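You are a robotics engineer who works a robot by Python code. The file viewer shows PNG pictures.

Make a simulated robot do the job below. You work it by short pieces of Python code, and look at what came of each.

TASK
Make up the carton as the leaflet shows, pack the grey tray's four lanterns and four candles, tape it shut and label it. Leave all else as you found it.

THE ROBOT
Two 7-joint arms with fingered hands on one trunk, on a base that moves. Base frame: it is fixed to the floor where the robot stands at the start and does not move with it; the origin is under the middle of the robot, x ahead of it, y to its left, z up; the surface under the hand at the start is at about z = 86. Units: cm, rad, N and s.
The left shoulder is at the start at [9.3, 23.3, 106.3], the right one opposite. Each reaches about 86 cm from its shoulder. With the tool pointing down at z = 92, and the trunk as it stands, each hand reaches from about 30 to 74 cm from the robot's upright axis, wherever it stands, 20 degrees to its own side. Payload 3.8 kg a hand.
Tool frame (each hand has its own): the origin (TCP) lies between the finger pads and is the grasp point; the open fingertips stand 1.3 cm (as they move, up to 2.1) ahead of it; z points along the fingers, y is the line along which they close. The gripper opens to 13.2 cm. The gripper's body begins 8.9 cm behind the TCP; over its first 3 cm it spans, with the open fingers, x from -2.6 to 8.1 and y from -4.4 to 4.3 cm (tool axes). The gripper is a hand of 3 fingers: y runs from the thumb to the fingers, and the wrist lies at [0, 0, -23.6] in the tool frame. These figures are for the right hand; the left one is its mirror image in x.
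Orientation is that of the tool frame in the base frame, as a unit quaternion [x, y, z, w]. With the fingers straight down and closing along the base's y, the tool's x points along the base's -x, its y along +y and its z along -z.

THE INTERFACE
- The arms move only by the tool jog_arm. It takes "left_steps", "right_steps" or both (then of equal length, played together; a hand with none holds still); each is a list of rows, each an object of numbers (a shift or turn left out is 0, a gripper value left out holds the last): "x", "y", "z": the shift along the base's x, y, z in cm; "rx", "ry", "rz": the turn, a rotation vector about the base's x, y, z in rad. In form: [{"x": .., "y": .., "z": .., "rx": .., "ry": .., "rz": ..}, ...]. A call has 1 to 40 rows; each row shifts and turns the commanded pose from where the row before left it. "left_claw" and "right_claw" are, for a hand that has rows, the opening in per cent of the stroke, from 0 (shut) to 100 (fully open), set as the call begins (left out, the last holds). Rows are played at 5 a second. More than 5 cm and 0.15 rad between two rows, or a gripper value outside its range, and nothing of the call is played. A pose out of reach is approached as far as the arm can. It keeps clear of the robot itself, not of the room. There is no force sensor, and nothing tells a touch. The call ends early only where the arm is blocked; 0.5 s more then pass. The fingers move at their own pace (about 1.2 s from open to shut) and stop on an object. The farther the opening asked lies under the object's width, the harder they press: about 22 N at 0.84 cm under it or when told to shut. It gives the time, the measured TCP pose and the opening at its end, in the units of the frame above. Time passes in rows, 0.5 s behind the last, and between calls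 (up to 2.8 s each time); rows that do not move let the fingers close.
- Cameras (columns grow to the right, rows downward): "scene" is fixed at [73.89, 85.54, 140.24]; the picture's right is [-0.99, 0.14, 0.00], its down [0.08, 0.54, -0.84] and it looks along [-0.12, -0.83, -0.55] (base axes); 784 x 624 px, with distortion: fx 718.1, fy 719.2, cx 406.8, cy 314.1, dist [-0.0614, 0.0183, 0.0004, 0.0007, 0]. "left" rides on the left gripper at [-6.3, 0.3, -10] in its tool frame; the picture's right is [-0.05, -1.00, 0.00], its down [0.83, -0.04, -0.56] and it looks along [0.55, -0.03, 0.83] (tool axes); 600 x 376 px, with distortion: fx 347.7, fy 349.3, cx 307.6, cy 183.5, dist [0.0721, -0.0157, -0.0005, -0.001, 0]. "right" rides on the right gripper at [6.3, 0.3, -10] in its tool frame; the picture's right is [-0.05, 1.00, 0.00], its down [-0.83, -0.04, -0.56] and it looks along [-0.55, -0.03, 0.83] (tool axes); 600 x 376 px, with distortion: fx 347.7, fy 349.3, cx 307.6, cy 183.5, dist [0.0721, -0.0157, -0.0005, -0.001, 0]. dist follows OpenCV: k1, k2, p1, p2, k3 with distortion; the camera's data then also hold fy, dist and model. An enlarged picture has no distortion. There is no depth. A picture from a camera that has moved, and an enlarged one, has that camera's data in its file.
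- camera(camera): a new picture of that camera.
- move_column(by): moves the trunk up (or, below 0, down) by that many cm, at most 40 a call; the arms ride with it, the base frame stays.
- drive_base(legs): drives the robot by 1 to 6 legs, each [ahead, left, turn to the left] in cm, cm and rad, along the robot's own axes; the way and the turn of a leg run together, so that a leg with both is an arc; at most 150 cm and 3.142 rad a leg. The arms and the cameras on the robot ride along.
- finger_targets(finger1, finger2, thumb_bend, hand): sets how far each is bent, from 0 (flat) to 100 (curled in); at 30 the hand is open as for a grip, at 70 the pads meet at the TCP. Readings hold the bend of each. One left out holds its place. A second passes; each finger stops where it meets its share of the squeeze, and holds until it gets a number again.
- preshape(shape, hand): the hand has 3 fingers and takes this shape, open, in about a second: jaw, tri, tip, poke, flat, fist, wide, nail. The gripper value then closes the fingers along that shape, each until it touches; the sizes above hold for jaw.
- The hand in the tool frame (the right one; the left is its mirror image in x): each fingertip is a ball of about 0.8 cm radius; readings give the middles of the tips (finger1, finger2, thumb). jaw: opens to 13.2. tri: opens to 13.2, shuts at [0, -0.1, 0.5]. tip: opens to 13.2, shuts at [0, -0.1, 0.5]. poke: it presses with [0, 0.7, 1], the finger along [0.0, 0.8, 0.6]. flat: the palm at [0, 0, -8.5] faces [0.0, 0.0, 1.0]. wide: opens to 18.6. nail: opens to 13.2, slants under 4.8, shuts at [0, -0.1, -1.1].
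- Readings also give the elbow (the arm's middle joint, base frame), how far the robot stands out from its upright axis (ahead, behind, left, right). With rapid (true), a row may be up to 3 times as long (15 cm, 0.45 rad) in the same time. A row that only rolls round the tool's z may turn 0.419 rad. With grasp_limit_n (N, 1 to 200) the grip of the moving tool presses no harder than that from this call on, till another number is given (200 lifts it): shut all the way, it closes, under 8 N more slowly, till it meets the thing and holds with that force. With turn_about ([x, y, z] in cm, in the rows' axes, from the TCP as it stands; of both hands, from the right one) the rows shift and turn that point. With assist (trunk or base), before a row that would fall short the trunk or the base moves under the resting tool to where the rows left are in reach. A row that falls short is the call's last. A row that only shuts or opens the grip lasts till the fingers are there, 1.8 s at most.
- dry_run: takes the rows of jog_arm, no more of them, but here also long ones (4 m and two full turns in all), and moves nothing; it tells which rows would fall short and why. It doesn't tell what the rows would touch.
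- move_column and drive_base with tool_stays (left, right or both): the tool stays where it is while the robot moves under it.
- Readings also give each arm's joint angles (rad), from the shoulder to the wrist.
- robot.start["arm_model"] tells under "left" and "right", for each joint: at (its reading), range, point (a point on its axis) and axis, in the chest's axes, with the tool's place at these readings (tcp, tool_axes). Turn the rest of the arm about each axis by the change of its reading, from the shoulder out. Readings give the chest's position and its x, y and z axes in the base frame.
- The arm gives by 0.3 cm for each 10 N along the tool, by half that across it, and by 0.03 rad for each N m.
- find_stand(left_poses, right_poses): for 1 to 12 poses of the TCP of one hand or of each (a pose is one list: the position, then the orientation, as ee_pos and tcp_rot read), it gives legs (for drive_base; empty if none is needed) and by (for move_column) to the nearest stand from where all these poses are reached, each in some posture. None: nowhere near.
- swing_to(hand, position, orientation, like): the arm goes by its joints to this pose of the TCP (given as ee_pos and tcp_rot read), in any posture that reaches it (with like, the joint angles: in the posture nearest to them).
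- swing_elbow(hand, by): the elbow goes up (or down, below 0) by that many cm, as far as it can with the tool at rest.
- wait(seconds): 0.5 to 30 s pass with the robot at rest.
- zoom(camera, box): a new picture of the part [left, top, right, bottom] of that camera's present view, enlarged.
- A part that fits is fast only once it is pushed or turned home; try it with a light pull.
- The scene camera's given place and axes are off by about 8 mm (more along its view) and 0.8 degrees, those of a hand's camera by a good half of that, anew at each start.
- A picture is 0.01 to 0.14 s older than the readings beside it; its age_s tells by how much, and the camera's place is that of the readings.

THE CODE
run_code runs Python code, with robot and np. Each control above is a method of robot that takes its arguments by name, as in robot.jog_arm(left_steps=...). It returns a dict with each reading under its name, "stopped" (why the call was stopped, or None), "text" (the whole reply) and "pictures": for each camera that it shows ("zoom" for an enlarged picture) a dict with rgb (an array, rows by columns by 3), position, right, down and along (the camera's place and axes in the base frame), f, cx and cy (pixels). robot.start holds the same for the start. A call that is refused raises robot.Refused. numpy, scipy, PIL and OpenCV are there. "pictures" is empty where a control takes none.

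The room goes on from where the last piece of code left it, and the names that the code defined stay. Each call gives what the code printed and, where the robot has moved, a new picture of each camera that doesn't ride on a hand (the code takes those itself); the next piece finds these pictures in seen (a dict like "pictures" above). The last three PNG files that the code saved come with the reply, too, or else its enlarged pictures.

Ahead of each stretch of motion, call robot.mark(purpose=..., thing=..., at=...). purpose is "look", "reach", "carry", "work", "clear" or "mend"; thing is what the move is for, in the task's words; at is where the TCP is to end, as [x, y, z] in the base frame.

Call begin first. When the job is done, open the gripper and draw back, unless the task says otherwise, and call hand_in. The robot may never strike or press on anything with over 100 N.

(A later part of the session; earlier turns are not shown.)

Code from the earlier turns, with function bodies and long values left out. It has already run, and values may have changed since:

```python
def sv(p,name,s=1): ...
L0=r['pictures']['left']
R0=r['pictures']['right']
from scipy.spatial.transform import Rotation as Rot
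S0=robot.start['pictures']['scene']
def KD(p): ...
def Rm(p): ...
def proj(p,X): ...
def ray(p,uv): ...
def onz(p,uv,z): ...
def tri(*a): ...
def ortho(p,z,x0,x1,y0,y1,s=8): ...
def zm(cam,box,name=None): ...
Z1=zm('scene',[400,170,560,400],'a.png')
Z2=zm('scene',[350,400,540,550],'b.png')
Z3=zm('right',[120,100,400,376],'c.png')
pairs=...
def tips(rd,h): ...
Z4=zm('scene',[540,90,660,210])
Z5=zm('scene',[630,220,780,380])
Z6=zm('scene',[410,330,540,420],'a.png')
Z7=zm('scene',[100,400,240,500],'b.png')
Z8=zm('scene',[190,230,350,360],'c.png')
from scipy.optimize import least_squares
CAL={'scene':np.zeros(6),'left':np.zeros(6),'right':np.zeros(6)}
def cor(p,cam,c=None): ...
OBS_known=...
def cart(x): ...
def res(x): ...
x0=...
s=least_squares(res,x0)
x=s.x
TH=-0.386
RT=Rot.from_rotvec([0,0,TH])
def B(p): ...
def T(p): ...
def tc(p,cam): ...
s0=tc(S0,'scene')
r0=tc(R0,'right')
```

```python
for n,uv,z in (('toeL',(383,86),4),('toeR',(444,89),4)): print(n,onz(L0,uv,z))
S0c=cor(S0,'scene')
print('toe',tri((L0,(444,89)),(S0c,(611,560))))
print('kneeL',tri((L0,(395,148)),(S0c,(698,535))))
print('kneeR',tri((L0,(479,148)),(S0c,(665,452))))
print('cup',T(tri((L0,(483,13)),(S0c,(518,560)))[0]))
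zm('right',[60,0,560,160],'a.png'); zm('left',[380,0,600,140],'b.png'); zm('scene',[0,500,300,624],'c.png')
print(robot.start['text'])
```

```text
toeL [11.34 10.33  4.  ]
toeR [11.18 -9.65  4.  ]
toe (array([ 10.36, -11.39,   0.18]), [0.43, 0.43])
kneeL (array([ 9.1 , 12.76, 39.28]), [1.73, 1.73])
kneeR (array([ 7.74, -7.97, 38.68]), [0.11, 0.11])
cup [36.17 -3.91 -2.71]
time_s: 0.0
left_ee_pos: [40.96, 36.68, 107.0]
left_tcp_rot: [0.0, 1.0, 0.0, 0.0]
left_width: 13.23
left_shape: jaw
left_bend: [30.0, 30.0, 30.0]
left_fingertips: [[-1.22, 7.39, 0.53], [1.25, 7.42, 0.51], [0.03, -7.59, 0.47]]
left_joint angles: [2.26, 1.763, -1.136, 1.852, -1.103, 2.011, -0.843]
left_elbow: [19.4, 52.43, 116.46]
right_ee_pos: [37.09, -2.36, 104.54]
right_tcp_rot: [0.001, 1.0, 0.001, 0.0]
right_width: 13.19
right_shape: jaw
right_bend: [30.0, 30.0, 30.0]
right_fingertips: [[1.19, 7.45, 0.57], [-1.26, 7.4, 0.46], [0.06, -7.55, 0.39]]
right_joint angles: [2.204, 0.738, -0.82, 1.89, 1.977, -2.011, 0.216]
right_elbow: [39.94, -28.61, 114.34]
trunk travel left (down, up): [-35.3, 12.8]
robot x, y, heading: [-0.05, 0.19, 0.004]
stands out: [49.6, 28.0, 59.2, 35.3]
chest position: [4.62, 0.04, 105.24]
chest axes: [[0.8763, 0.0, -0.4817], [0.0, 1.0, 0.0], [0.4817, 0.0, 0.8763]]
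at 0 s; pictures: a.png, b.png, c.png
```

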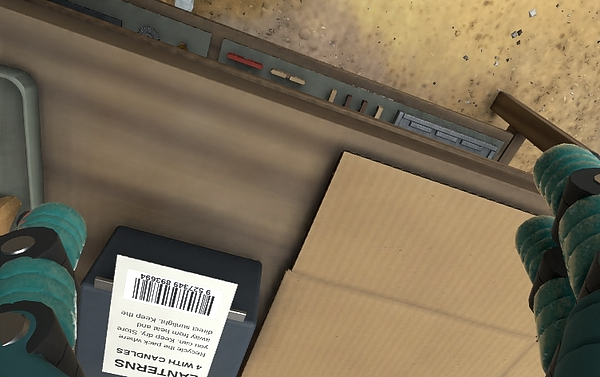

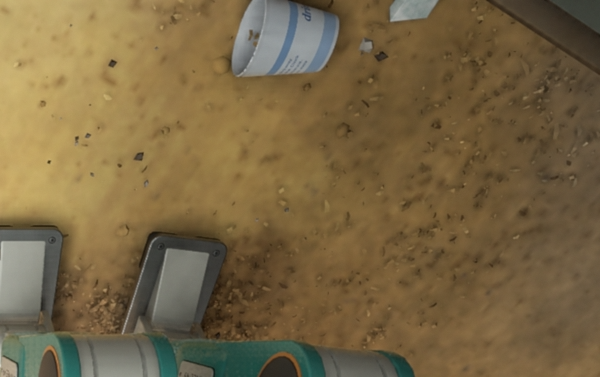

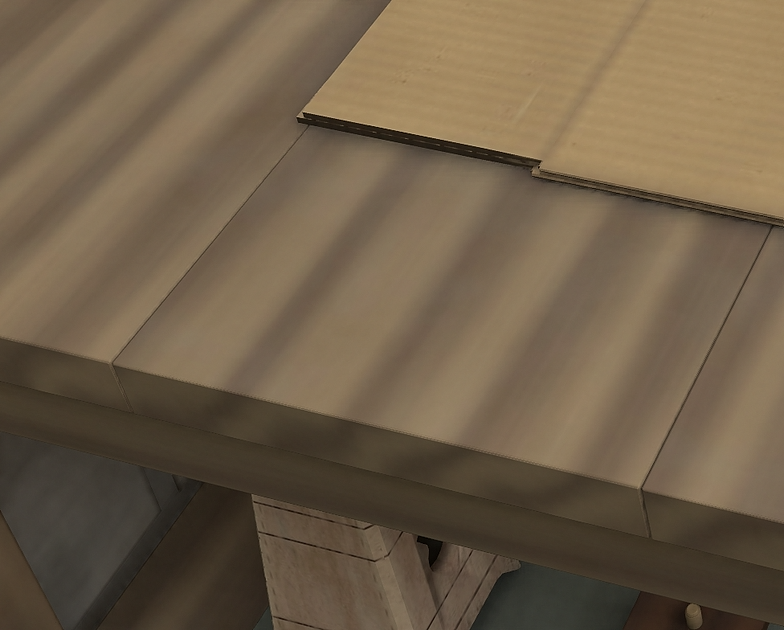

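```python
lib = r'''
AM=robot.start['arm_model']
def fk(h,q):
    m=AM[h]; M=np.eye(4); pts=[];axs=[]
    for i in range(7):
        a=np.array(m['axis'][i]);a=a/np.linalg.norm(a);p=np.array(m['point'][i])
        pts.append(M[:3,:3]@p+M[:3,3]);axs.append(M[:3,:3]@a)
        R=Rot.from_rotvec(a*(q[i]-m['at'][i])).as_matrix(); A=np.eye(4);A[:3,:3]=R;A[:3,3]=p-R@p; M=M@A
    return M[:3,:3]@np.array(m['tcp'])+M[:3,3],M[:3,:3]@np.array(m['tool_axes']).T,np.array(pts),np.array(axs)
def ik(h,p,R,q0,w=.02):
    lo,hi=np.array(AM[h]['range']).T
    def f(q):
        a,b,_,_=fk(h,q); return np.r_[a-p,20*Rot.from_matrix(b@R.T).as_rotvec(),w*(q-q0),0.05*((q-(lo+hi)/2)/((hi-lo)/2))**4]
    s=least_squares(f,np.clip(q0,lo+.011,hi-.011),bounds=(lo+.01,hi-.01),xtol=1e-4,ftol=1e-4); return s.x,np.linalg.norm(s.fun[:6])
def rot(z,y=None,x=None):
    z=np.array(z,float);z/=np.linalg.norm(z)
    if y is not None:
        y=np.array(y,float);y=y-z*(y@z);y/=np.linalg.norm(y);x=np.cross(y,z)
    else:
        x=np.array(x,float);x=x-z*(x@z);x/=np.linalg.norm(x);y=np.cross(z,x)
    return Rot.from_matrix(np.c_[x,y,z])
def rx(d): return Rot.from_rotvec([np.radians(d),0,0])
def ry(d): return Rot.from_rotvec([0,np.radians(d),0])
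def rz(d): return Rot.from_rotvec([0,0,np.radians(d)])
def A(*a): return np.array(a,float)
def meas(h): return T(RD[h+'_ee_pos']),RT.inv()*Rot.from_quat(RD[h+'_tcp_rot'])
def sync(*hs):
    for h in hs or('left','right'): CMD[h]=meas(h)
def ttips(h):
    p,R=meas(h); return p+R.apply(RD[h+'_fingertips'])
def stand():
    x,y,t=RD['robot x, y, heading']; p=T([x,y,0]); return A(p[0],p[1],t-TH)
def show(hs=('left','right')):
    print('t',RD['time_s'],'stopped',RD['stopped'],'stand',stand())
    for h in hs:
        p,R=meas(h); c,Rc=CMD[h]
        print(h,p,'err',p-c,'rerr',np.degrees((R*Rc.inv()).as_rotvec()),'w',RD[h+'_width'],'q',np.array(RD[h+'_joint angles']),'elb',T(RD[h+'_elbow']))
def upd(r):
    global RD
    RD={**RD,**{k:v for k,v in r.items() if k!='pictures'}}; return r
def mark(purpose,thing,at): robot.mark(purpose=purpose,thing=thing,at=[round(float(v),1) for v in B(at)])
def line(a,b,n):
    d=(b[1]*a[1].inv()).as_rotvec()
    return [(a[0]+(np.array(b[0])-a[0])*t,Rot.from_rotvec(d*t)*a[1]) for t in np.arange(1,n+1)/n]
def nsteps(a,b,v,w):
    return max(1,int(np.ceil(max(np.linalg.norm(np.array(b[0])-a[0])/v,(b[1]*a[1].inv()).magnitude()/w)-1e-6)))
def path(h,wps,v=4.,w=.13,start=None):
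    """waypoints (pos,rot[,v]) -> list of poses, corners rounded by one smoothing pass where fast"""
    cur=start or CMD[h]; out=[]
    for wp in wps:
        b=(np.array(wp[0],float),wp[1] if wp[1] is not None else cur[1]); vv=wp[2] if len(wp)>2 else v
        out+=line(cur,b,nsteps(cur,b,vv,w)); cur=b
    return out
def path2(wl,wr,v=4.,w=.13):
    cl,cr=CMD['left'],CMD['right'];L=[];R=[]
    for a,b in zip(wl,wr):
        vv=a[2] if len(a)>2 else v
        a=(np.array(a[0],float),a[1] if a[1] is not None else cl[1]); b=(np.array(b[0],float),b[1] if b[1] is not None else cr[1])
        n=max(nsteps(cl,a,vv,w),nsteps(cr,b,vv,w)); L+=line(cl,a,n);R+=line(cr,b,n);cl,cr=a,b
    return L,R
def rows(h,P,cur=None):
    cur=cur or CMD[h]; out=[]
    for p,R in P:
        d=B(p-cur[0]); e=B((R*cur[1].inv()).as_rotvec())
        out.append(dict(zip(('x','y','z','rx','ry','rz'),[round(float(v),5) for v in np.r_[d,e]]))); cur=(p,R)
    return out
def pad(L,R):
    if L and R:
        n=max(len(L),len(R)); L=L+[L[-1]]*(n-len(L)); R=R+[R[-1]]*(n-len(R))
    return L,R
def dry(L=None,R=None):
    L,R=pad(L,R); k={}; n=len(L or R); st=int(np.ceil(n/40))
    for h,P in(('left',L),('right',R)):
        if P: k[h+'_steps']=rows(h,P[::-1][::st][::-1])
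    t=robot.dry_run(**k)['text']; print(t); return t
def play(L=None,R=None,lc=None,rc=None,quiet=False,**kw):
    L,R=pad(L,R); n=len(L or R)
    for i in range(0,n,40):
        k=dict(kw)
        for h,P,c in(('left',L,lc),('right',R,rc)):
            if P:
                k[h+'_steps']=rows(h,P[i:i+40])
                if c is not None and i==0: k[h+'_claw']=float(c)
        r=upd(robot.jog_arm(**k))
        for h,P in(('left',L),('right',R)):
            if P: CMD[h]=P[i:i+40][-1]
        if r['stopped']:
            print(r['text']); show(); sync(*[h for h,P in(('left',L),('right',R)) if P]); return False
    if not quiet: show([h for h,P in(('left',L),('right',R)) if P])
    return True
def pic(cam,name=None,s=1):
    p=robot.camera(camera=cam)['pictures'][cam]
    if name: sv(p,name,s)
    return p
def drive(X,Y,hd=0.,**k):
    s=stand(); d=A(X-s[0],Y-s[1]); dt=hd-s[2]
    c,sn=np.cos(-s[2]),np.sin(-s[2]); d=A(c*d[0]-sn*d[1],sn*d[0]+c*d[1])
    if abs(dt)>1e-4:
        M=np.array([[np.sin(dt),-(1-np.cos(dt))],[1-np.cos(dt),np.sin(dt)]])/dt; d=np.linalg.solve(M,d)
    r=upd(robot.drive_base(legs=[[float(d[0]),float(d[1]),float(dt)]],**k)); sync(); show(); return r
def chest():
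    return T(RD['chest position']),RT.inv().as_matrix()@np.array(RD['chest axes']).T
def simik(h,P,ch=None,q0=None,every=1,pr=True):
    c,Rc=ch or chest(); q=np.array(RD[h+'_joint angles'] if q0 is None else q0); worst=0
    for i,(p,R) in enumerate(P):
        q,e=ik(h,Rc.T@(p-c),Rc.T@R.as_matrix(),q); worst=max(worst,e)
        if pr and (i%every==0 or i==len(P)-1): print(i,p,'e %.2f'%e,q,'elb',c+Rc@fk(h,q)[2][3])
    return q,worst
'''
open('lib.py','w').write(lib); exec(lib)
RD={k:v for k,v in robot.start.items() if k!='pictures'}; CMD={}; sync(); show()
for h in('left','right'):
    c,Rc=chest(); p,R,pts,_=fk(h,RD[h+'_joint angles']); print(c+Rc@p, c+Rc@pts[1], np.linalg.norm(pts[3]-pts[1]),np.linalg.norm(pts[5]-pts[3]))
print('grey thing',T(onz(L0,(287,350),0)),'table foot',T(onz(R0,(478,70),0)),T(onz(R0,(560,125),0)))
print('cam',s0['position'])
# finger joints, from the standing pictures
zm('right',[0,130,200,376],'a.png'); zm('right',[430,90,600,376],'b.png')
```

```text
t 0.0 stopped None stand [-0.12  0.16  0.39]
left [ 24.14  49.4  107.  ] err [0. 0. 0.] rerr [0. 0. 0.] w 13.23 q [ 2.26  1.76 -1.14  1.85 -1.1   2.01 -0.84] elb [ -1.77  55.88 116.46]
right [ 35.25  11.78 104.54] err [0. 0. 0.] rerr [0. 0. 0.] w 13.19 q [ 2.2   0.74 -0.82  1.89  1.98 -2.01  0.22] elb [ 47.77 -11.47 114.34]
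[ 24.09  49.41 106.9 ] [ -0.19  25.12 106.31] 32.38289990723046 29.90582562950258
[ 35.31  11.82 104.5 ] [ 17.39 -18.07 106.2 ] 32.385729832534935 29.907065110020532
grey thing [-150.22  -19.25    0.  ] table foot [42.89 72.08 -0.  ] [ 50.29 109.51  -0.  ]
cam [ 36.39 107.77 141.52]
at 0 s; pictures: a.png, b.png
```

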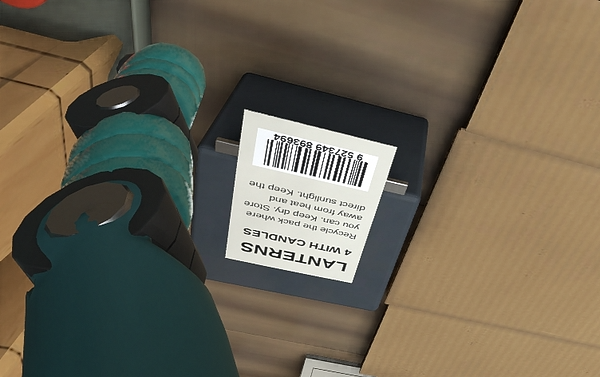

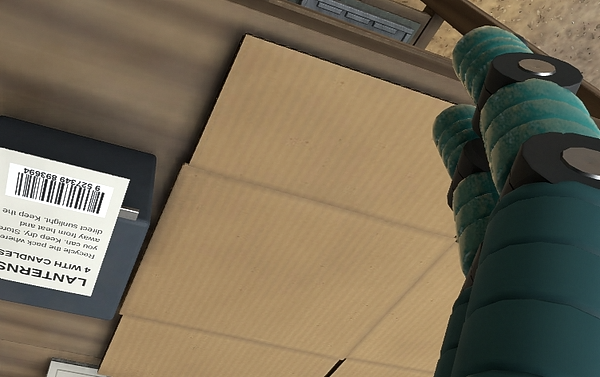

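```python
def onplane(p,uv,P0,n):
    o,v=ray(p,uv); return o+v*((np.array(P0)-o)@n)/(v@n)
def tool(X,h,rd): return Rot.from_quat(rd[h+'_tcp_rot']).inv().apply(X-np.array(rd[h+'_ee_pos']))
st=robot.start
for Z,h,xx,uvs in ((Z5,'left',40.96+2.3,[(441,256),(433,417)]),(Z5,'left',40.96+1.1,[(231,5),(184,90)]),(Z4,'right',37.09+2.3,[(319,254),(319,398)]),(Z4,'right',37.09+1.1,[(203,115),(177,203)])):
    print([tool(onplane(cor(Z,'scene'),uv,[xx,0,0],A(1,0,0)),h,st) for uv in uvs])
R0c=cor(R0,'right')
print([tool(onplane(R0c,uv,[37.09-xx,0,0],A(1,0,0)),'right',st) for uv,xx in(((569,140),2.3),((597,217),2.3),((75,193),1.1),((53,268),1.1))])
print(tool(onplane(cor(Z4,'scene'),(340,45),[37.09+1.2,0,0],A(1,0,0)),'right',st))
ch=(A(1,45,118),ry(5).as_matrix())
Rd=rot([0,0,-1],x=[0,-1,0])
for h,Y in(('left',69.5),('right',21)):
    P=line((A(37,Y,110),rot([0,0,-1],y=[0,1,0])),(A(57,Y,88.3),Rd),4)
    P+=line(P[-1],(A(57,Y,108),ry(-90)*Rd),5); P+=line(P[-1],(A(57,45+(Y-45)*.6,108),ry(-90)*Rd),2)
    simik(h,P,ch)
```

```text
[array([-2.3 ,  6.25, -5.36]), array([-2.3 ,  7.47, -2.28])]
[array([-1.1 , -5.61, -4.92]), array([-1.1 , -6.84, -2.  ])]
[array([-2.29,  6.34, -5.16]), array([-2.28,  7.65, -2.01])]
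[array([-1.11, -5.64, -4.61]), array([-1.11, -6.74, -1.79])]
[array([ 2.31,  6.31, -2.63]), array([ 2.31,  5.14, -5.37]), array([ 1.09, -6.22, -2.19]), array([ 1.09, -5.13, -4.95])]
[-1.19  3.11 -9.19]
0 [ 42.    69.5  104.58] e 0.00 [ 1.84  1.37 -1.55  2.03 -1.25  1.44 -0.18] elb [ 23.52  92.83 131.11]
1 [47.   69.5  99.15] e 0.00 [ 1.75  1.25 -1.62  1.86 -1.33  1.35  0.13] elb [ 26.96  90.88 128.74]
2 [52.   69.5  93.72] e 0.00 [ 1.64  1.1  -1.62  1.63 -1.38  1.28  0.42] elb [ 30.23  88.43 125.24]
3 [57.  69.5 88.3] e 0.00 [ 1.53  0.94 -1.61  1.34 -1.41  1.25  0.68] elb [ 33.1   85.06 120.92]
4 [57.   69.5  92.24] e 0.00 [ 1.52  1.13 -1.54  1.73 -1.75  1.1   0.99] elb [ 29.43  89.91 122.89]
5 [57.   69.5  96.18] e 0.00 [ 1.46  1.26 -1.47  2.02 -2.17  1.06  1.3 ] elb [ 26.3   93.01 122.99]
6 [ 57.    69.5  100.12] e 0.00 [ 1.26  1.32 -1.28  2.21 -2.62  1.13  1.5 ] elb [ 23.86  95.2  120.1 ]
7 [ 57.    69.5  104.06] e 1.94 [ 0.68  1.13 -0.58  2.28 -2.85  1.22  1.17] elb [ 19.91  95.62 107.92]
8 [ 57.   69.5 108. ] e 0.82 [ 0.39 -0.39  0.41  2.28 -2.85  0.94 -0.64] elb [13.46 57.19 89.45]
9 [ 57.   64.6 108. ] e 2.33 [ 0.3  -0.39  0.27  2.25 -2.85  0.83 -0.62] elb [11.42 57.09 88.88]
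10 [ 57.   59.7 108. ] e 3.81 [ 0.24 -0.39  0.14  2.2  -2.85  0.72 -0.62] elb [ 9.87 56.92 88.59]
0 [ 42.    21.   104.58] e 0.00 [ 1.7   1.35 -1.37  2.03  1.86 -1.52 -0.93] elb [ 24.32  -3.11 128.93]
1 [47.   21.   99.15] e 0.00 [ 1.66  1.24 -1.5   1.86  1.77 -1.4  -1.41] elb [ 27.33  -1.1  127.14]
2 [52.   21.   93.72] e 0.00 [ 1.57  1.09 -1.52  1.63  1.71 -1.34 -1.91] elb [ 30.37   1.38 123.79]
3 [57.  21.  88.3] e 0.00 [ 1.47  0.93 -1.49  1.34  1.66 -1.31 -2.44] elb [ 33.02   4.74 119.32]
4 [57.   21.   92.24] e 0.00 [ 1.46  1.12 -1.44  1.73  1.35 -1.16 -2.15] elb [ 29.5   -0.02 121.4 ]
5 [57.   21.   96.18] e 0.00 [ 1.42  1.25 -1.4   2.01  0.96 -1.09 -1.85] elb [ 26.52  -2.95 122.03]
6 [ 57.    21.   100.12] e 0.00 [ 1.31  1.31 -1.34  2.21  0.52 -1.13 -1.61] elb [ 24.37  -4.8  120.8 ]
7 [ 57.    21.   104.06] e 0.00 [ 1.15  1.31 -1.26  2.31  0.07 -1.22 -1.46] elb [ 23.02  -5.79 118.03]
8 [ 57.  21. 108.] e 0.00 [ 0.96  1.26 -1.16  2.31 -0.37 -1.27 -1.4 ] elb [ 22.    -6.03 113.87]
9 [ 57.   25.8 108. ] e 0.00 [ 0.92  1.07 -1.07  2.3  -0.37 -1.37 -1.57] elb [ 24.67  -2.79 109.22]
10 [ 57.   30.6 108. ] e 0.00 [ 0.87  0.85 -0.98  2.25 -0.41 -1.43 -1.74] elb [ 26.53   1.73 104.25]
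at 0 s; pictures: none, as the robot has not moved
```

```python
mark('reach','flat carton',[36,43,104.5])
r=drive(-2,45,0)
print(r['text'])
```

```text
t 4.6 stopped None stand [-1.35 44.78  0.  ]
left [ 38.96  81.85 106.87] err [0. 0. 0.] rerr [0. 0. 0.] w 13.23 q [ 2.26  1.76 -1.14  1.85 -1.1   2.01 -0.84] elb [ 17.66  97.44 116.63]
right [ 35.17  42.86 104.5 ] err [0. 0. 0.] rerr [0. 0. 0.] w 13.19 q [ 2.2   0.74 -0.82  1.89  1.98 -2.01  0.22] elb [ 38.39  16.39 114.44]
time_s: 4.6
left_ee_pos: [66.91, 61.16, 106.87]
left_tcp_rot: [0.19, 0.982, 0.0, 0.0]
left_width: 13.23
left_shape: jaw
left_bend: [30.0, 30.0, 30.0]
left_fingertips: [[-1.22, 7.39, 0.53], [1.25, 7.42, 0.51], [0.03, -7.59, 0.47]]
left_joint angles: [2.26, 1.763, -1.136, 1.852, -1.103, 2.011, -0.843]
left_elbow: [53.04, 83.62, 116.63]
right_ee_pos: [48.72, 26.47, 104.5]
right_tcp_rot: [0.192, 0.981, -0.001, 0.0]
right_width: 13.19
right_shape: jaw
right_bend: [30.0, 30.0, 30.0]
right_fingertips: [[1.19, 7.45, 0.57], [-1.26, 7.4, 0.46], [0.06, -7.55, 0.39]]
right_joint angles: [2.204, 0.738, -0.82, 1.89, 1.977, -2.011, 0.216]
right_elbow: [41.74, 0.73, 114.44]
trunk travel left (down, up): [-35.3, 12.8]
robot x, y, heading: [15.61, 41.99, -0.384]
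stands out: [49.7, 28.0, 59.2, 35.3]
chest position: [19.46, 40.7, 105.26]
chest axes: [[0.8128, -0.3275, -0.4818], [0.3738, 0.9275, 0.0002], [0.4468, -0.1802, 0.8763]]
at 5 s; pictures: scene
```

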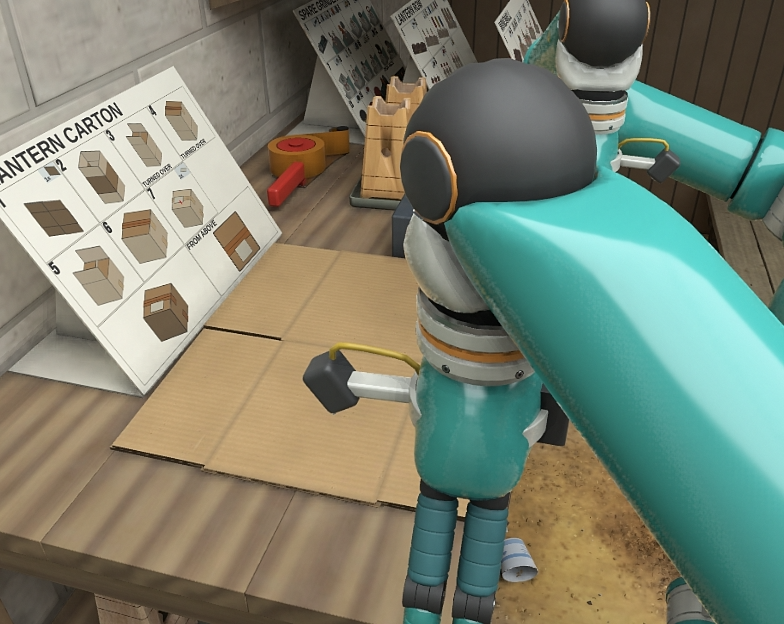

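```python
Rd=rot([0,0,-1],x=[0,-1,0]); RL=rz(-4.66)*Rd; RR=rz(5.05)*Rd
L,R=path2([([59.5,58.5,98],RL)],[([57.5,20.7,100],RR)],v=3.5)
dry(L,R)
mark('reach','flat carton',[59.5,58.5,98])
play(L,R)
L1=pic('left','a.png',1.5); R1=pic('right','b.png',1.5)
```

```text
every row is in reach
left fingertips at the last pose, as now bent (base frame): [[71.1, 36.2, 97.6], [70.0, 34.1, 97.6], [83.8, 28.4, 97.7]]
right fingertips at the last pose, as now bent (base frame): [[53.7, -1.6, 99.5], [54.4, 0.7, 99.5], [68.3, -4.8, 99.5]]
t 7.7 stopped None stand [-1.35 44.8   0.  ]
left [59.41 58.63 97.97] err [-0.09  0.13 -0.03] rerr [ 0.23  0.12 -0.04] w 13.23 q [ 2.27  0.87 -1.39  1.15 -1.32  1.74  0.71] elb [ 36.95  77.18 116.  ]
right [57.58 20.56 99.86] err [ 0.08 -0.14 -0.14] rerr [-0.08  0.31  0.49] w 13.19 q [ 2.15  1.13 -1.19  1.29  1.74 -1.87 -2.56] elb [ 33.81   4.77 114.71]
at 8 s; pictures: scene, a.png, b.png
```

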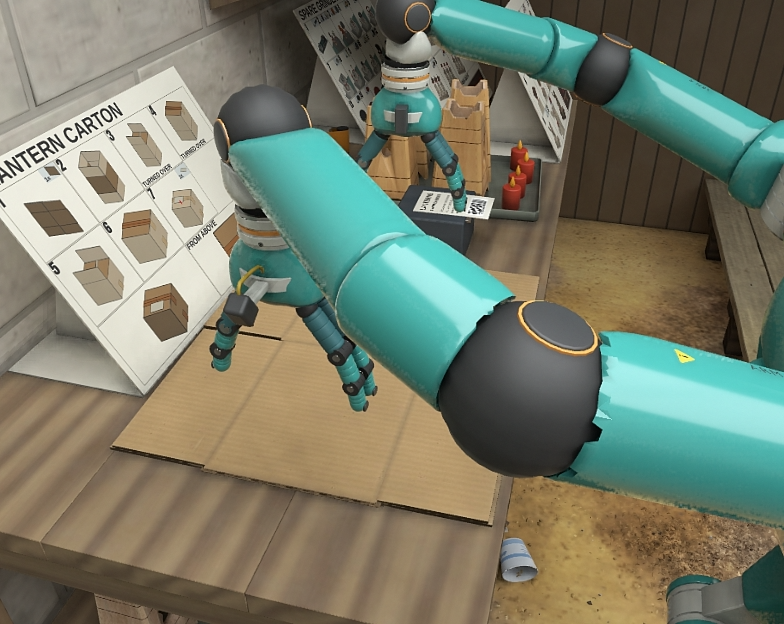

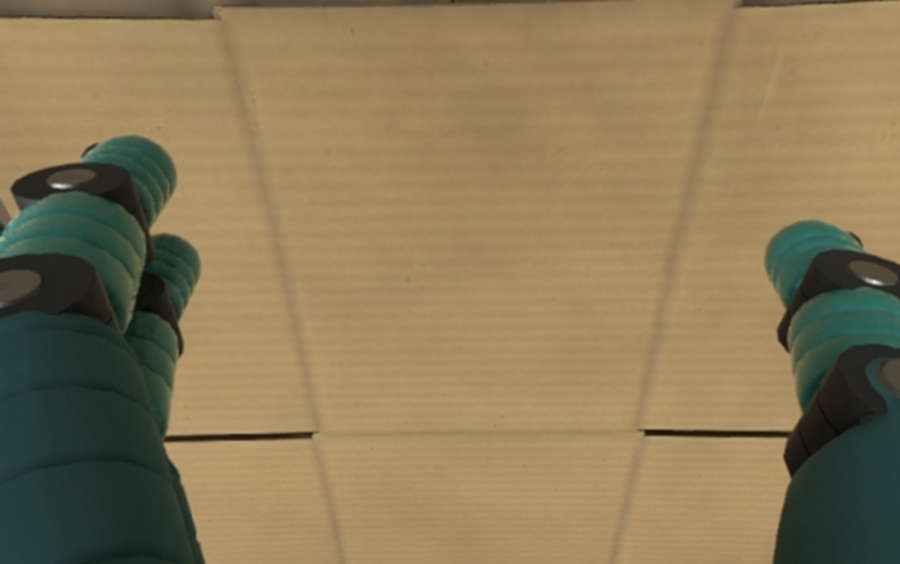

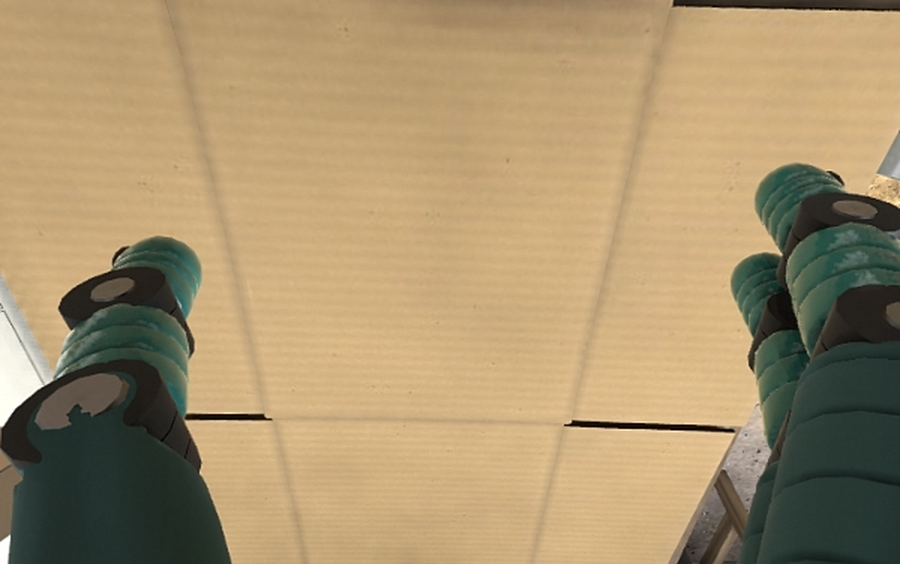

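```python
ZL=zm('left',[130,230,470,350],'a.png'); ZR=zm('right',[130,230,500,330],'b.png'); ZS=zm('scene',[190,300,400,430],'c.png')
RD1=dict(RD)
```

```text
at 8 s; pictures: a.png, b.png, c.png
```

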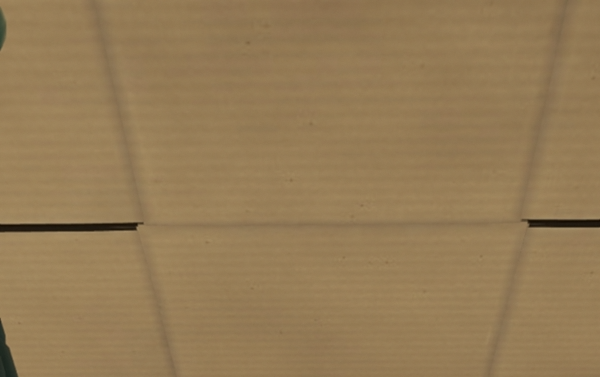

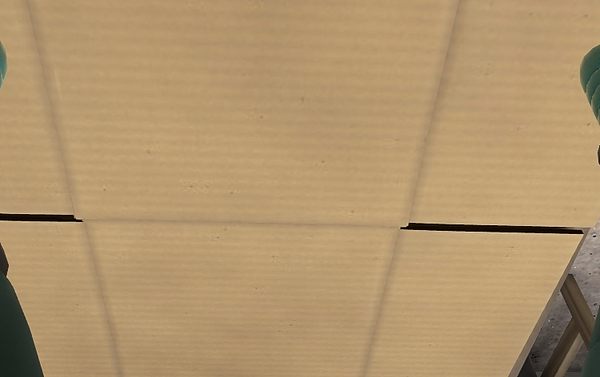

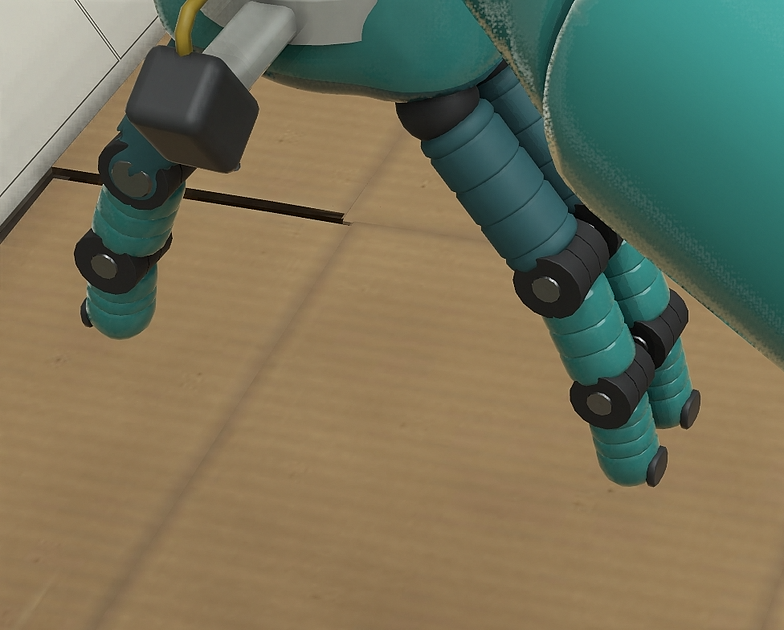

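```python
tl=tips(RD1,'left'); trr=tips(RD1,'right')
OBS_known+=[(ZS,'scene',tl[0],(628,457)),(ZS,'scene',tl[1],(668,403)),(ZS,'scene',tl[2],(123,307))]
OBS_hand=[(L1,'left',tl[i],A(*uv)/1.5) for i,uv in enumerate([(133,179),(166,267),(807,262)])]+[(R1,'right',trr[i],A(*uv)/1.5) for i,uv in enumerate([(797,205),(765,286),(160,278)])]
def res2(x):
    r=list(res(x[:33])); cs,cr,cl=x[:6],x[6:12],x[33:39]; P=cart(x[12:20]); Wd,Ld,D,F=x[16:20]; g=x[32]; C={'scene':cs,'right':cr,'left':cl}; t=x[39]
    r+=list(cl[:3]/.3)+list(cl[3:]/.005)
    def add(p,cam,X,uv,s): r.extend((proj(cor(p,cam,C[cam]),X)[0]-uv)/s)
    for p,cam,X,uv in OBS_hand: add(p,cam,X,uv,3)
    for X,uv in[(P(Ld-g,F),(137,230)),(P(Ld-g,D-F),(528,227)),(P(Ld+g,F+t),(143,222)),(P(Ld+g,D-F-t),(522,219))]: add(ZL,'left',X,uv,1.5)
    for X,uv in[(P(Wd,F+t),(219,7))]: add(L1,'left',X,A(*uv)/1.5,1.5)
    for X,uv in[(P(Ld-g,F),(409,223)),(P(Ld-g,D-F),(75,215)),(P(Ld+g,F+t),(400,229)),(P(Ld+g,D-F-t),(83,221)),(P(Ld+g,t),(583,234))]: add(ZR,'right',X,uv,1.5)
    add(R1,'right',P(g,F),A(674,6)/1.5,1.5)
    for X,uv in[(P(Ld+g,F+t),(96,246)),(P(Ld+g,t),(643,331))]: add(Z6,'scene',X,uv,2.5)
    add(Z8,'scene',P(Ld+g,D-F-t),(459,538),2.5); add(Z7,'scene',P(Wd-g,D-t),(70,290),2.5); add(Z2,'scene',P(Wd-g,t),(571,506),2.5)
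    return np.array(r)
s=least_squares(res2,np.r_[x[:33],np.zeros(6),.33],loss='soft_l1'); x=s.x
np.set_printoptions(precision=3)
print(x[:6],x[6:12],x[33:39]); print(x[12:20],x[32],x[39]); np.set_printoptions(precision=2); print(s.fun)
print(np.sqrt(np.diag(np.linalg.inv(s.jac.T@s.jac)))[12:20])
CAL['scene']=x[:6];CAL['right']=x[6:12];CAL['left']=x[33:39]
P=cart(x[12:20]); print(T(P(0,0)),T(P(x[16],0)),T(P(x[16],x[18])),T(x[20:32].reshape(4,3)))
LAB=T(x[20:32].reshape(4,3))
```

```text
[-0.047 -0.473 -1.016 -0.013  0.006 -0.003] [-0.189 -0.299 -0.564  0.005  0.    -0.001] [-0.33  -0.155  0.049  0.    -0.003 -0.007]
[41.897 -0.039 87.345 -0.384 46.636 24.033 41.259 10.93 ] 0.2794651294963942 0.4414816178707358
[-0.09 -0.95 -1.13 -1.48  0.65 -0.38 -0.63 -1.   -1.88  1.07  0.08 -0.26  0.87  0.09 -0.28 -0.88  0.66 -1.45 -0.65 -0.2  -0.13 -0.56 -0.2   0.31  0.85  2.36
  0.18  0.54  0.16  1.54 -0.56  0.06  0.02  0.26  0.81 -1.24 -4.93 -1.53  0.27  0.05 -1.32  0.04  2.33  1.32 -0.54  0.93  1.8   0.53  1.36  0.91 -0.36  0.4
 -1.61 -0.06  0.24 -0.67  0.44  0.12 -0.33 -0.22  0.15 -0.44 -0.1  -0.41  0.21 -0.14 -0.39 -0.26  0.19 -1.12  0.05 -0.19  0.09  0.07  0.07 -0.14  0.18 -0.12
 -1.1  -0.52  0.16  0.01 -0.58 -1.49  0.76 -1.57 -0.1   0.69 -0.18 -0.18  0.16 -0.15  0.56  2.18 -0.16  0.19  1.62  0.29 -0.49 -0.11  2.15  0.62 -1.26  0.24
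 -5.26 -0.83  0.3   0.15 -0.87 -0.22  0.32  0.35 -0.04  0.36 -0.01  0.08 -0.8  -0.06  1.32  0.18 -1.18  0.06  1.22  0.34 -3.17 -0.88 -0.02 -0.98]
[0.06 0.08 0.08 0.   0.1  0.07 0.11 0.05]
[38.83 15.74 87.35] [38.76 62.37 87.35] [80.02 62.44 87.35] [[47.45  3.98 93.49]
 [47.31 11.65 93.48]
 [58.83 11.81 93.49]
 [59.02  4.17 93.48]]
at 8 s; pictures: none, as the robot has not moved
```

```python
mark('reach','flat carton',[59.4,58.5,88.35])
play(L=path('left',[([59.4,58.5,90],RL,3),([59.4,58.5,88.35],RL,.6)]))
print(RD['left_fingertips'],RD['left_bend']); print(ttips('left'))
```

```text
t 9.2 stopped None stand [-1.35 44.8   0.  ]
left [59.38 58.5  88.52] err [-0.02  0.    0.17] rerr [ 0.09 -0.07 -0.04] w 13.23 q [ 2.12  0.89 -1.42  1.27 -1.4   1.57  0.76] elb [ 37.66  78.78 111.48]
[[-1.22, 7.39, 0.53], [1.25, 7.42, 0.51], [0.03, -7.59, 0.47]] [30.0, 30.0, 30.0]
[[52.12 60.32 87.98]
 [51.89 57.86 88.  ]
 [66.95 57.85 88.06]]
at 9 s; pictures: scene
```

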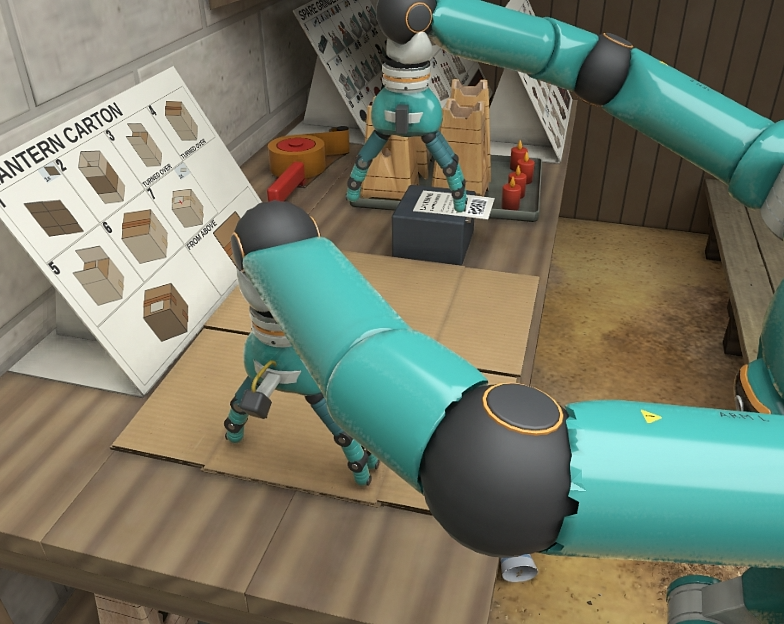

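```python
mark('work','flat carton',[57.4,64.5,88.2])
L=path('left',[([59.4,58.5,88.2],RL,1),([57.4,64.5,88.2],RL,1.1)])
R=line(CMD['right'],(A(57.4,19.8,93),RR),len(L))
play(L,R)
print(ttips('left'))
L2=pic('left','a.png',1.5); R2=pic('right','b.png',1.5)
```

```text
t 10.9 stopped None stand [-1.35 44.8   0.  ]
left [57.38 64.51 88.16] err [-0.02  0.01 -0.04] rerr [ 0.09 -0.07 -0.04] w 13.23 q [ 2.08  1.07 -1.4   1.44 -1.4   1.56  0.74] elb [ 35.05  84.39 111.61]
right [57.37 19.79 92.91] err [-0.03 -0.01 -0.09] rerr [-0.23  0.28  0.39] w 13.19 q [ 2.03  1.18 -1.23  1.4   1.71 -1.73 -2.53] elb [ 33.35   2.95 111.7 ]
[[50.11 66.33 87.62]
 [49.88 63.87 87.64]
 [64.94 63.86 87.7 ]]
at 11 s; pictures: scene, a.png, b.png
```

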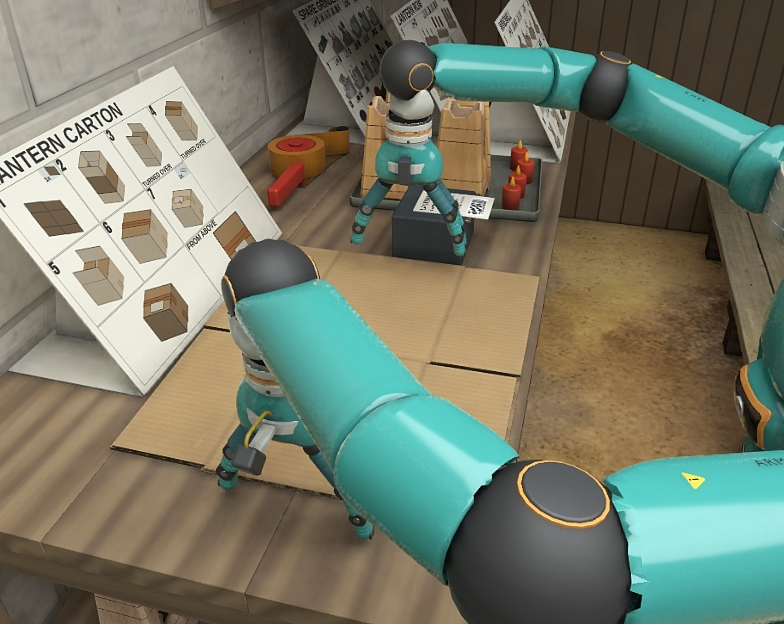

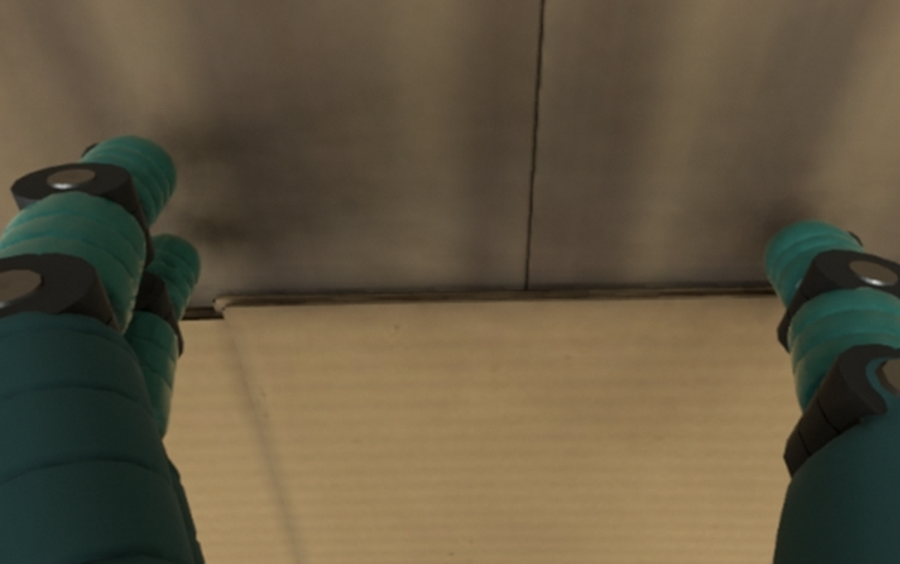

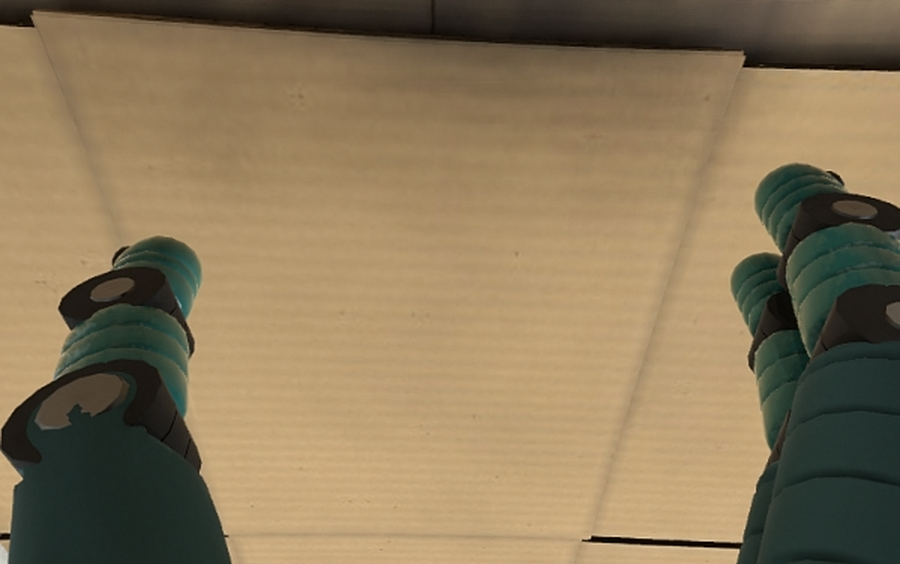

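```python
l2=tc(L2,'left'); r2=tc(R2,'right'); s0=tc(S0,'scene'); r0=tc(R0,'right')
for uv in[(228,307),(500,302),(765,296)]: print('L top',onz(l2,A(*uv)/1.5,87.35))
for uv in[(228,296),(500,290),(765,286)]: print('L bot',onz(l2,A(*uv)/1.5,86.7))
for uv in[(33,14),(400,41),(743,53)]: print('R top',onz(r2,A(*uv)/1.5,87.35))
z1=tc(Z1,'scene'); z3=tc(Z3,'right')
for uv in[(152,238),(342,260)]: print('printer foot',onz(z1,uv,86.7))
for uv in[(153,127),(350,143),(200,43)]: print('printer top',onz(z1,uv,93.3))
for uv in[(281,316),(318,222),(122,170)]: print('printer top',onz(z3,uv,93.3))
for uv in[(143,393),(281,236)]: print('leaflet foot',onz(s0,uv,87))
zm('left',[100,150,330,290],'a.png'); zm('scene',[190,420,400,560],'b.png')
```

```text
L top [50.97 62.88 87.35]
L top [57.96 62.86 87.35]
L top [64.56 62.91 87.35]
L bot [50.69 62.76 86.7 ]
L bot [58.   62.78 86.7 ]
L bot [64.91 62.75 86.7 ]
R top [69.37 15.53 87.35]
R top [59.68 15.6  87.35]
R top [49.98 15.6  87.35]
printer foot [61.26 14.53 86.7 ]
printer foot [50.45 14.26 86.7 ]
printer top [61.33 13.91 93.3 ]
printer top [50.56 13.08 93.3 ]
printer top [61.51  2.4  93.3 ]
printer top [61.35 14.11 93.3 ]
printer top [51.07 13.97 93.3 ]
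printer top [50.75  2.05 93.3 ]
leaflet foot [81.02 53.32 87.  ]
leaflet foot [80.22 13.05 87.  ]
at 11 s; pictures: a.png, b.png
```

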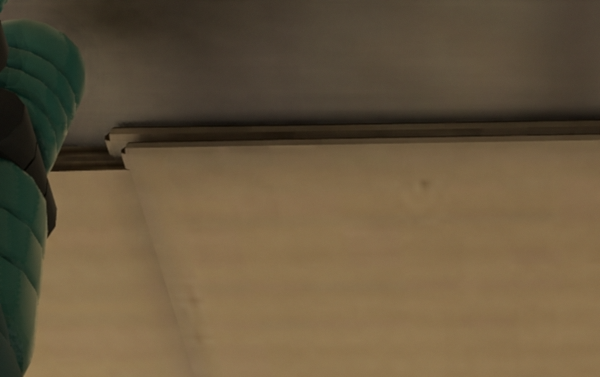

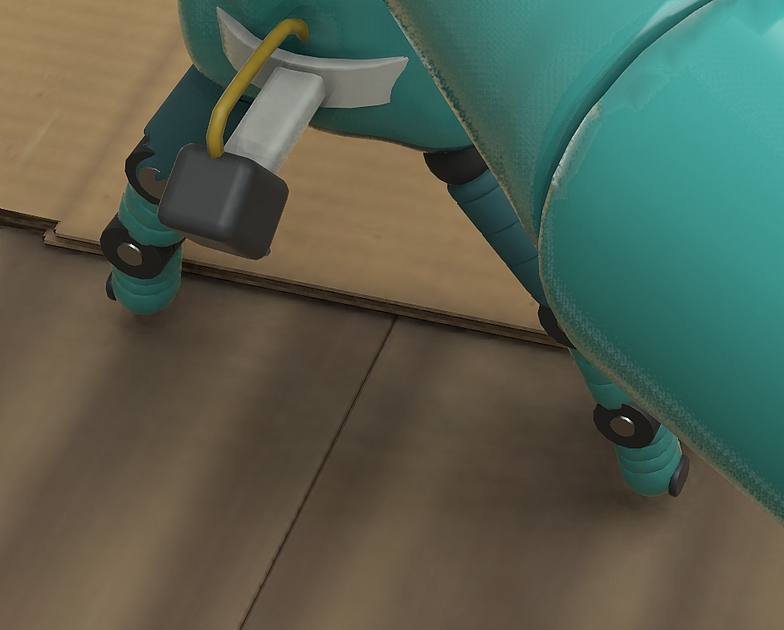

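```python
ZL2=zm('left',[100,150,330,290]); RD2=dict(RD)
def res3(x):
    cs,cr,cl=x[:6],x[6:12],x[33:39]; P0=cart(x[12:20]); Wd,Ld,D,F=x[16:20]; lab=x[20:32].reshape(4,3); g=x[32]; t=x[39]; ph=x[40]; th=x[41]
    C={'scene':cs,'right':cr,'left':cl}
    P=lambda a,b,dz=0:P0(a,b,dz-max(0,a-Ld)*ph)
    r=list(cs[:3]/[.5,.5,.9])+list(cs[3:]/.009)+list(cr[:3]/.3)+list(cr[3:]/.005)+list(cl[:3]/.3)+list(cl[3:]/.005)+[(th-.4)/.1]
    def add(p,cam,X,uv,s): r.extend((proj(cor(p,cam,C[cam]),X)[0]-uv)/s)
    for p,cam,X,uv in OBS_known: add(p,cam,X,uv,4)
    for p,cam,X,uv in OBS_hand: add(p,cam,X,uv,3)
    for p,X,uv in [(Z1,P(g,0),(553,293)),(Z1,P(0,F),(350,264)),(Z2,P(Wd-g,0,-th),(587,520)),(Z7,P(Wd-g,D,-th),(58,300)),(Z8,P(g,D),(413,64)),(Z8,P(0,D-F),(740,101)),(Z8,P(Ld-g,D),(70,462)),(Z6,P(Ld-g,0),(667,315)),(Z6,P(Ld-g,F),(122,232)),(Z8,P(Ld-g,D-F),(451,522)),(Z6,P(Ld+g,F+t),(96,246)),(Z6,P(Ld+g,t),(643,331)),(Z8,P(Ld+g,D-F-t),(459,538)),(Z7,P(Wd-g,D-t),(70,290)),(Z2,P(Wd-g,t),(571,506))]: add(p,'scene',X,uv,2.5)
    for X,uv in [(P(g,0),(417,22)),(P(0,F),(353,156)),(P(0,D-F),(287,310))]: add(Z3,'right',X,uv,1.5)
    for i,k in enumerate(['lab_a','lab_b','lab_c','lab_d']):
        add(Z1,'scene',lab[i],pairs[k][0],1.5); add(Z3,'right',lab[i],pairs[k][1],1.5)
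    r+=list((lab[:,2]-lab[:,2].mean())/.05)
    for X,uv in[(P(Ld-g,F),(137,230)),(P(Ld-g,D-F),(528,227)),(P(Ld+g,F+t),(143,222)),(P(Ld+g,D-F-t),(522,219))]: add(ZL,'left',X,uv,1.5)
    add(L1,'left',P(Wd,F+t),A(219,7)/1.5,1.5); add(ZL2,'left',P(Wd,F+t),(125,150),3); add(ZL2,'left',P(Wd-g,F+t),(127,168),3)
    for X,uv in[(P(Ld-g,F),(409,223)),(P(Ld-g,D-F),(75,215)),(P(Ld+g,F+t),(400,229)),(P(Ld+g,D-F-t),(83,221)),(P(Ld+g,t),(583,234))]: add(ZR,'right',X,uv,1.5)
    add(R1,'right',P(g,F),A(674,6)/1.5,1.5)
    for X,uv in[(P(0,D-F),(32,14)),(P(0,F),(743,53)),(P(g,F),(744,68)),(P(Ld-g,F),(591,538))]: add(R2,'right',X,A(*uv)/1.5,1.5)
    return np.array(r)
s=least_squares(res3,np.r_[x[:40],.03,.4],loss='soft_l1'); x=s.x
np.set_printoptions(precision=3)
print(x[:6],x[6:12],x[33:39]); print(x[12:20],x[32],x[39:]); np.set_printoptions(precision=2); print(s.fun)
CAL['scene']=x[:6];CAL['right']=x[6:12];CAL['left']=x[33:39]
P=cart(x[12:20]); print(T(P(0,0)),T(P(x[16],0,-(x[16]-x[17])*x[40])),T(P(x[16],x[18])),T(x[20:32].reshape(4,3)))
LAB=T(x[20:32].reshape(4,3))
```

```text
[-0.016  0.029 -1.162 -0.008  0.005 -0.004] [-0.098 -0.295 -0.586  0.002 -0.004 -0.   ] [-0.481 -0.016  0.093  0.002  0.006 -0.01 ]
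[41.85  -0.063 87.462 -0.387 46.374 24.218 41.518 11.06 ] 0.3170475657612071 [0.408 0.039 0.335]
[-0.03  0.06 -1.29 -0.84  0.52 -0.41 -0.33 -0.98 -1.95  0.36 -0.8  -0.   -1.6  -0.05  0.31  0.38  1.28 -1.91 -0.65  1.14  0.86  0.03 -0.13  1.06  0.07 -0.66
 -2.2  -0.17 -2.53 -0.13 -0.47  1.4   1.    0.73 -0.65  0.99  0.55  0.62 -3.19 -0.35 -0.54 -0.01 -1.12 -0.13 -0.73  0.32  1.64 -0.19 -0.18  0.32  0.21  0.1
  0.15 -0.14  0.56 -0.4   0.09 -0.01 -0.11 -0.44 -0.14  0.11 -0.28 -0.03  0.13 -0.2  -0.86  0.37 -0.36 -0.43 -0.1  -0.25  0.42 -0.71 -0.26  0.66  0.57 -0.32
  0.89 -1.03 -1.15 -0.05 -0.71  0.36 -0.38  0.02  0.33 -0.13  0.05  0.15 -0.29  0.1   0.2  -0.34 -0.22  0.16 -0.88  0.19  0.21 -0.12  0.38  0.12 -0.23  0.17
 -0.06  0.61  0.1  -0.08 -0.02  0.69 -0.43 -0.19 -0.52  1.47  0.46 -1.51  1.14 -0.49  0.59 -0.72  0.16 -1.92 -0.6  -0.48  0.81 -1.28  0.44  0.75  0.79 -1.25
 -1.71  2.21  2.49  2.23  0.54 -0.04 -0.71  2.05 -0.8 ]
[38.79 15.7  87.46] [38.85 62.07 86.59] [80.37 62.02 87.46] [[47.52  3.96 93.63]
 [47.38 11.63 93.61]
 [58.94 11.76 93.63]
 [59.14  4.09 93.62]]
at 11 s; pictures: 042_zoom.png
```

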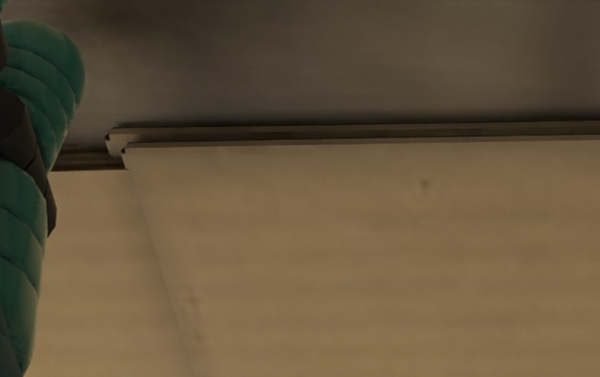

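```python
ZT=85.9
F2R=A(-1.26,7.4,.46); F2L=A(1.25,7.42,.51)
def at(pt,R,off): return (np.array(pt,float)-R.apply(off),R)
Rp=ry(-18)*Rd
L,R=path2([([58.8,64.4,87.8],RL,3),([59.9,64.0,87.3],RL,.7)],[at([64.5,14.3,90.5],Rp,F2R),at([64.3,14.4,86.9],Rp,F2R)],v=3)
dry(L,R)
mark('reach','flat carton',R[-1][0])
play(L,R); print(ttips('left'),ttips('right'))
L3=pic('left','a.png',1.5); R3=pic('right','b.png',1.5)
```

```text
every row is in reach
left fingertips at the last pose, as now bent (base frame): [[73.5, 41.1, 86.9], [72.4, 39.0, 86.9], [86.3, 33.4, 87.0]]
right fingertips at the last pose, as now bent (base frame): [[64.2, -13.2, 86.8], [65.1, -11.0, 86.8], [77.7, -17.4, 91.5]]
t 13.7 stopped None stand [-1.35 44.8   0.  ]
left [59.89 64.13 87.43] err [-0.01  0.13  0.13] rerr [ 0.09 -0.07 -0.04] w 13.23 q [ 2.1   1.   -1.44  1.3  -1.39  1.55  0.67] elb [ 36.37  82.23 111.01]
right [71.19 13.25 89.74] err [-0.    0.11  0.12] rerr [-0.23  0.39  0.14] w 13.18 q [ 1.98  1.07 -1.25  0.98  1.51 -1.38 -2.77] elb [ 35.64   5.53 108.92]
[[52.63 65.95 86.89]
 [52.4  63.49 86.91]
 [67.46 63.48 86.97]] [[64.27 12.03 86.95]
 [64.27 14.48 87.06]
 [78.5  13.21 91.65]]
at 14 s; pictures: scene, a.png, b.png
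```

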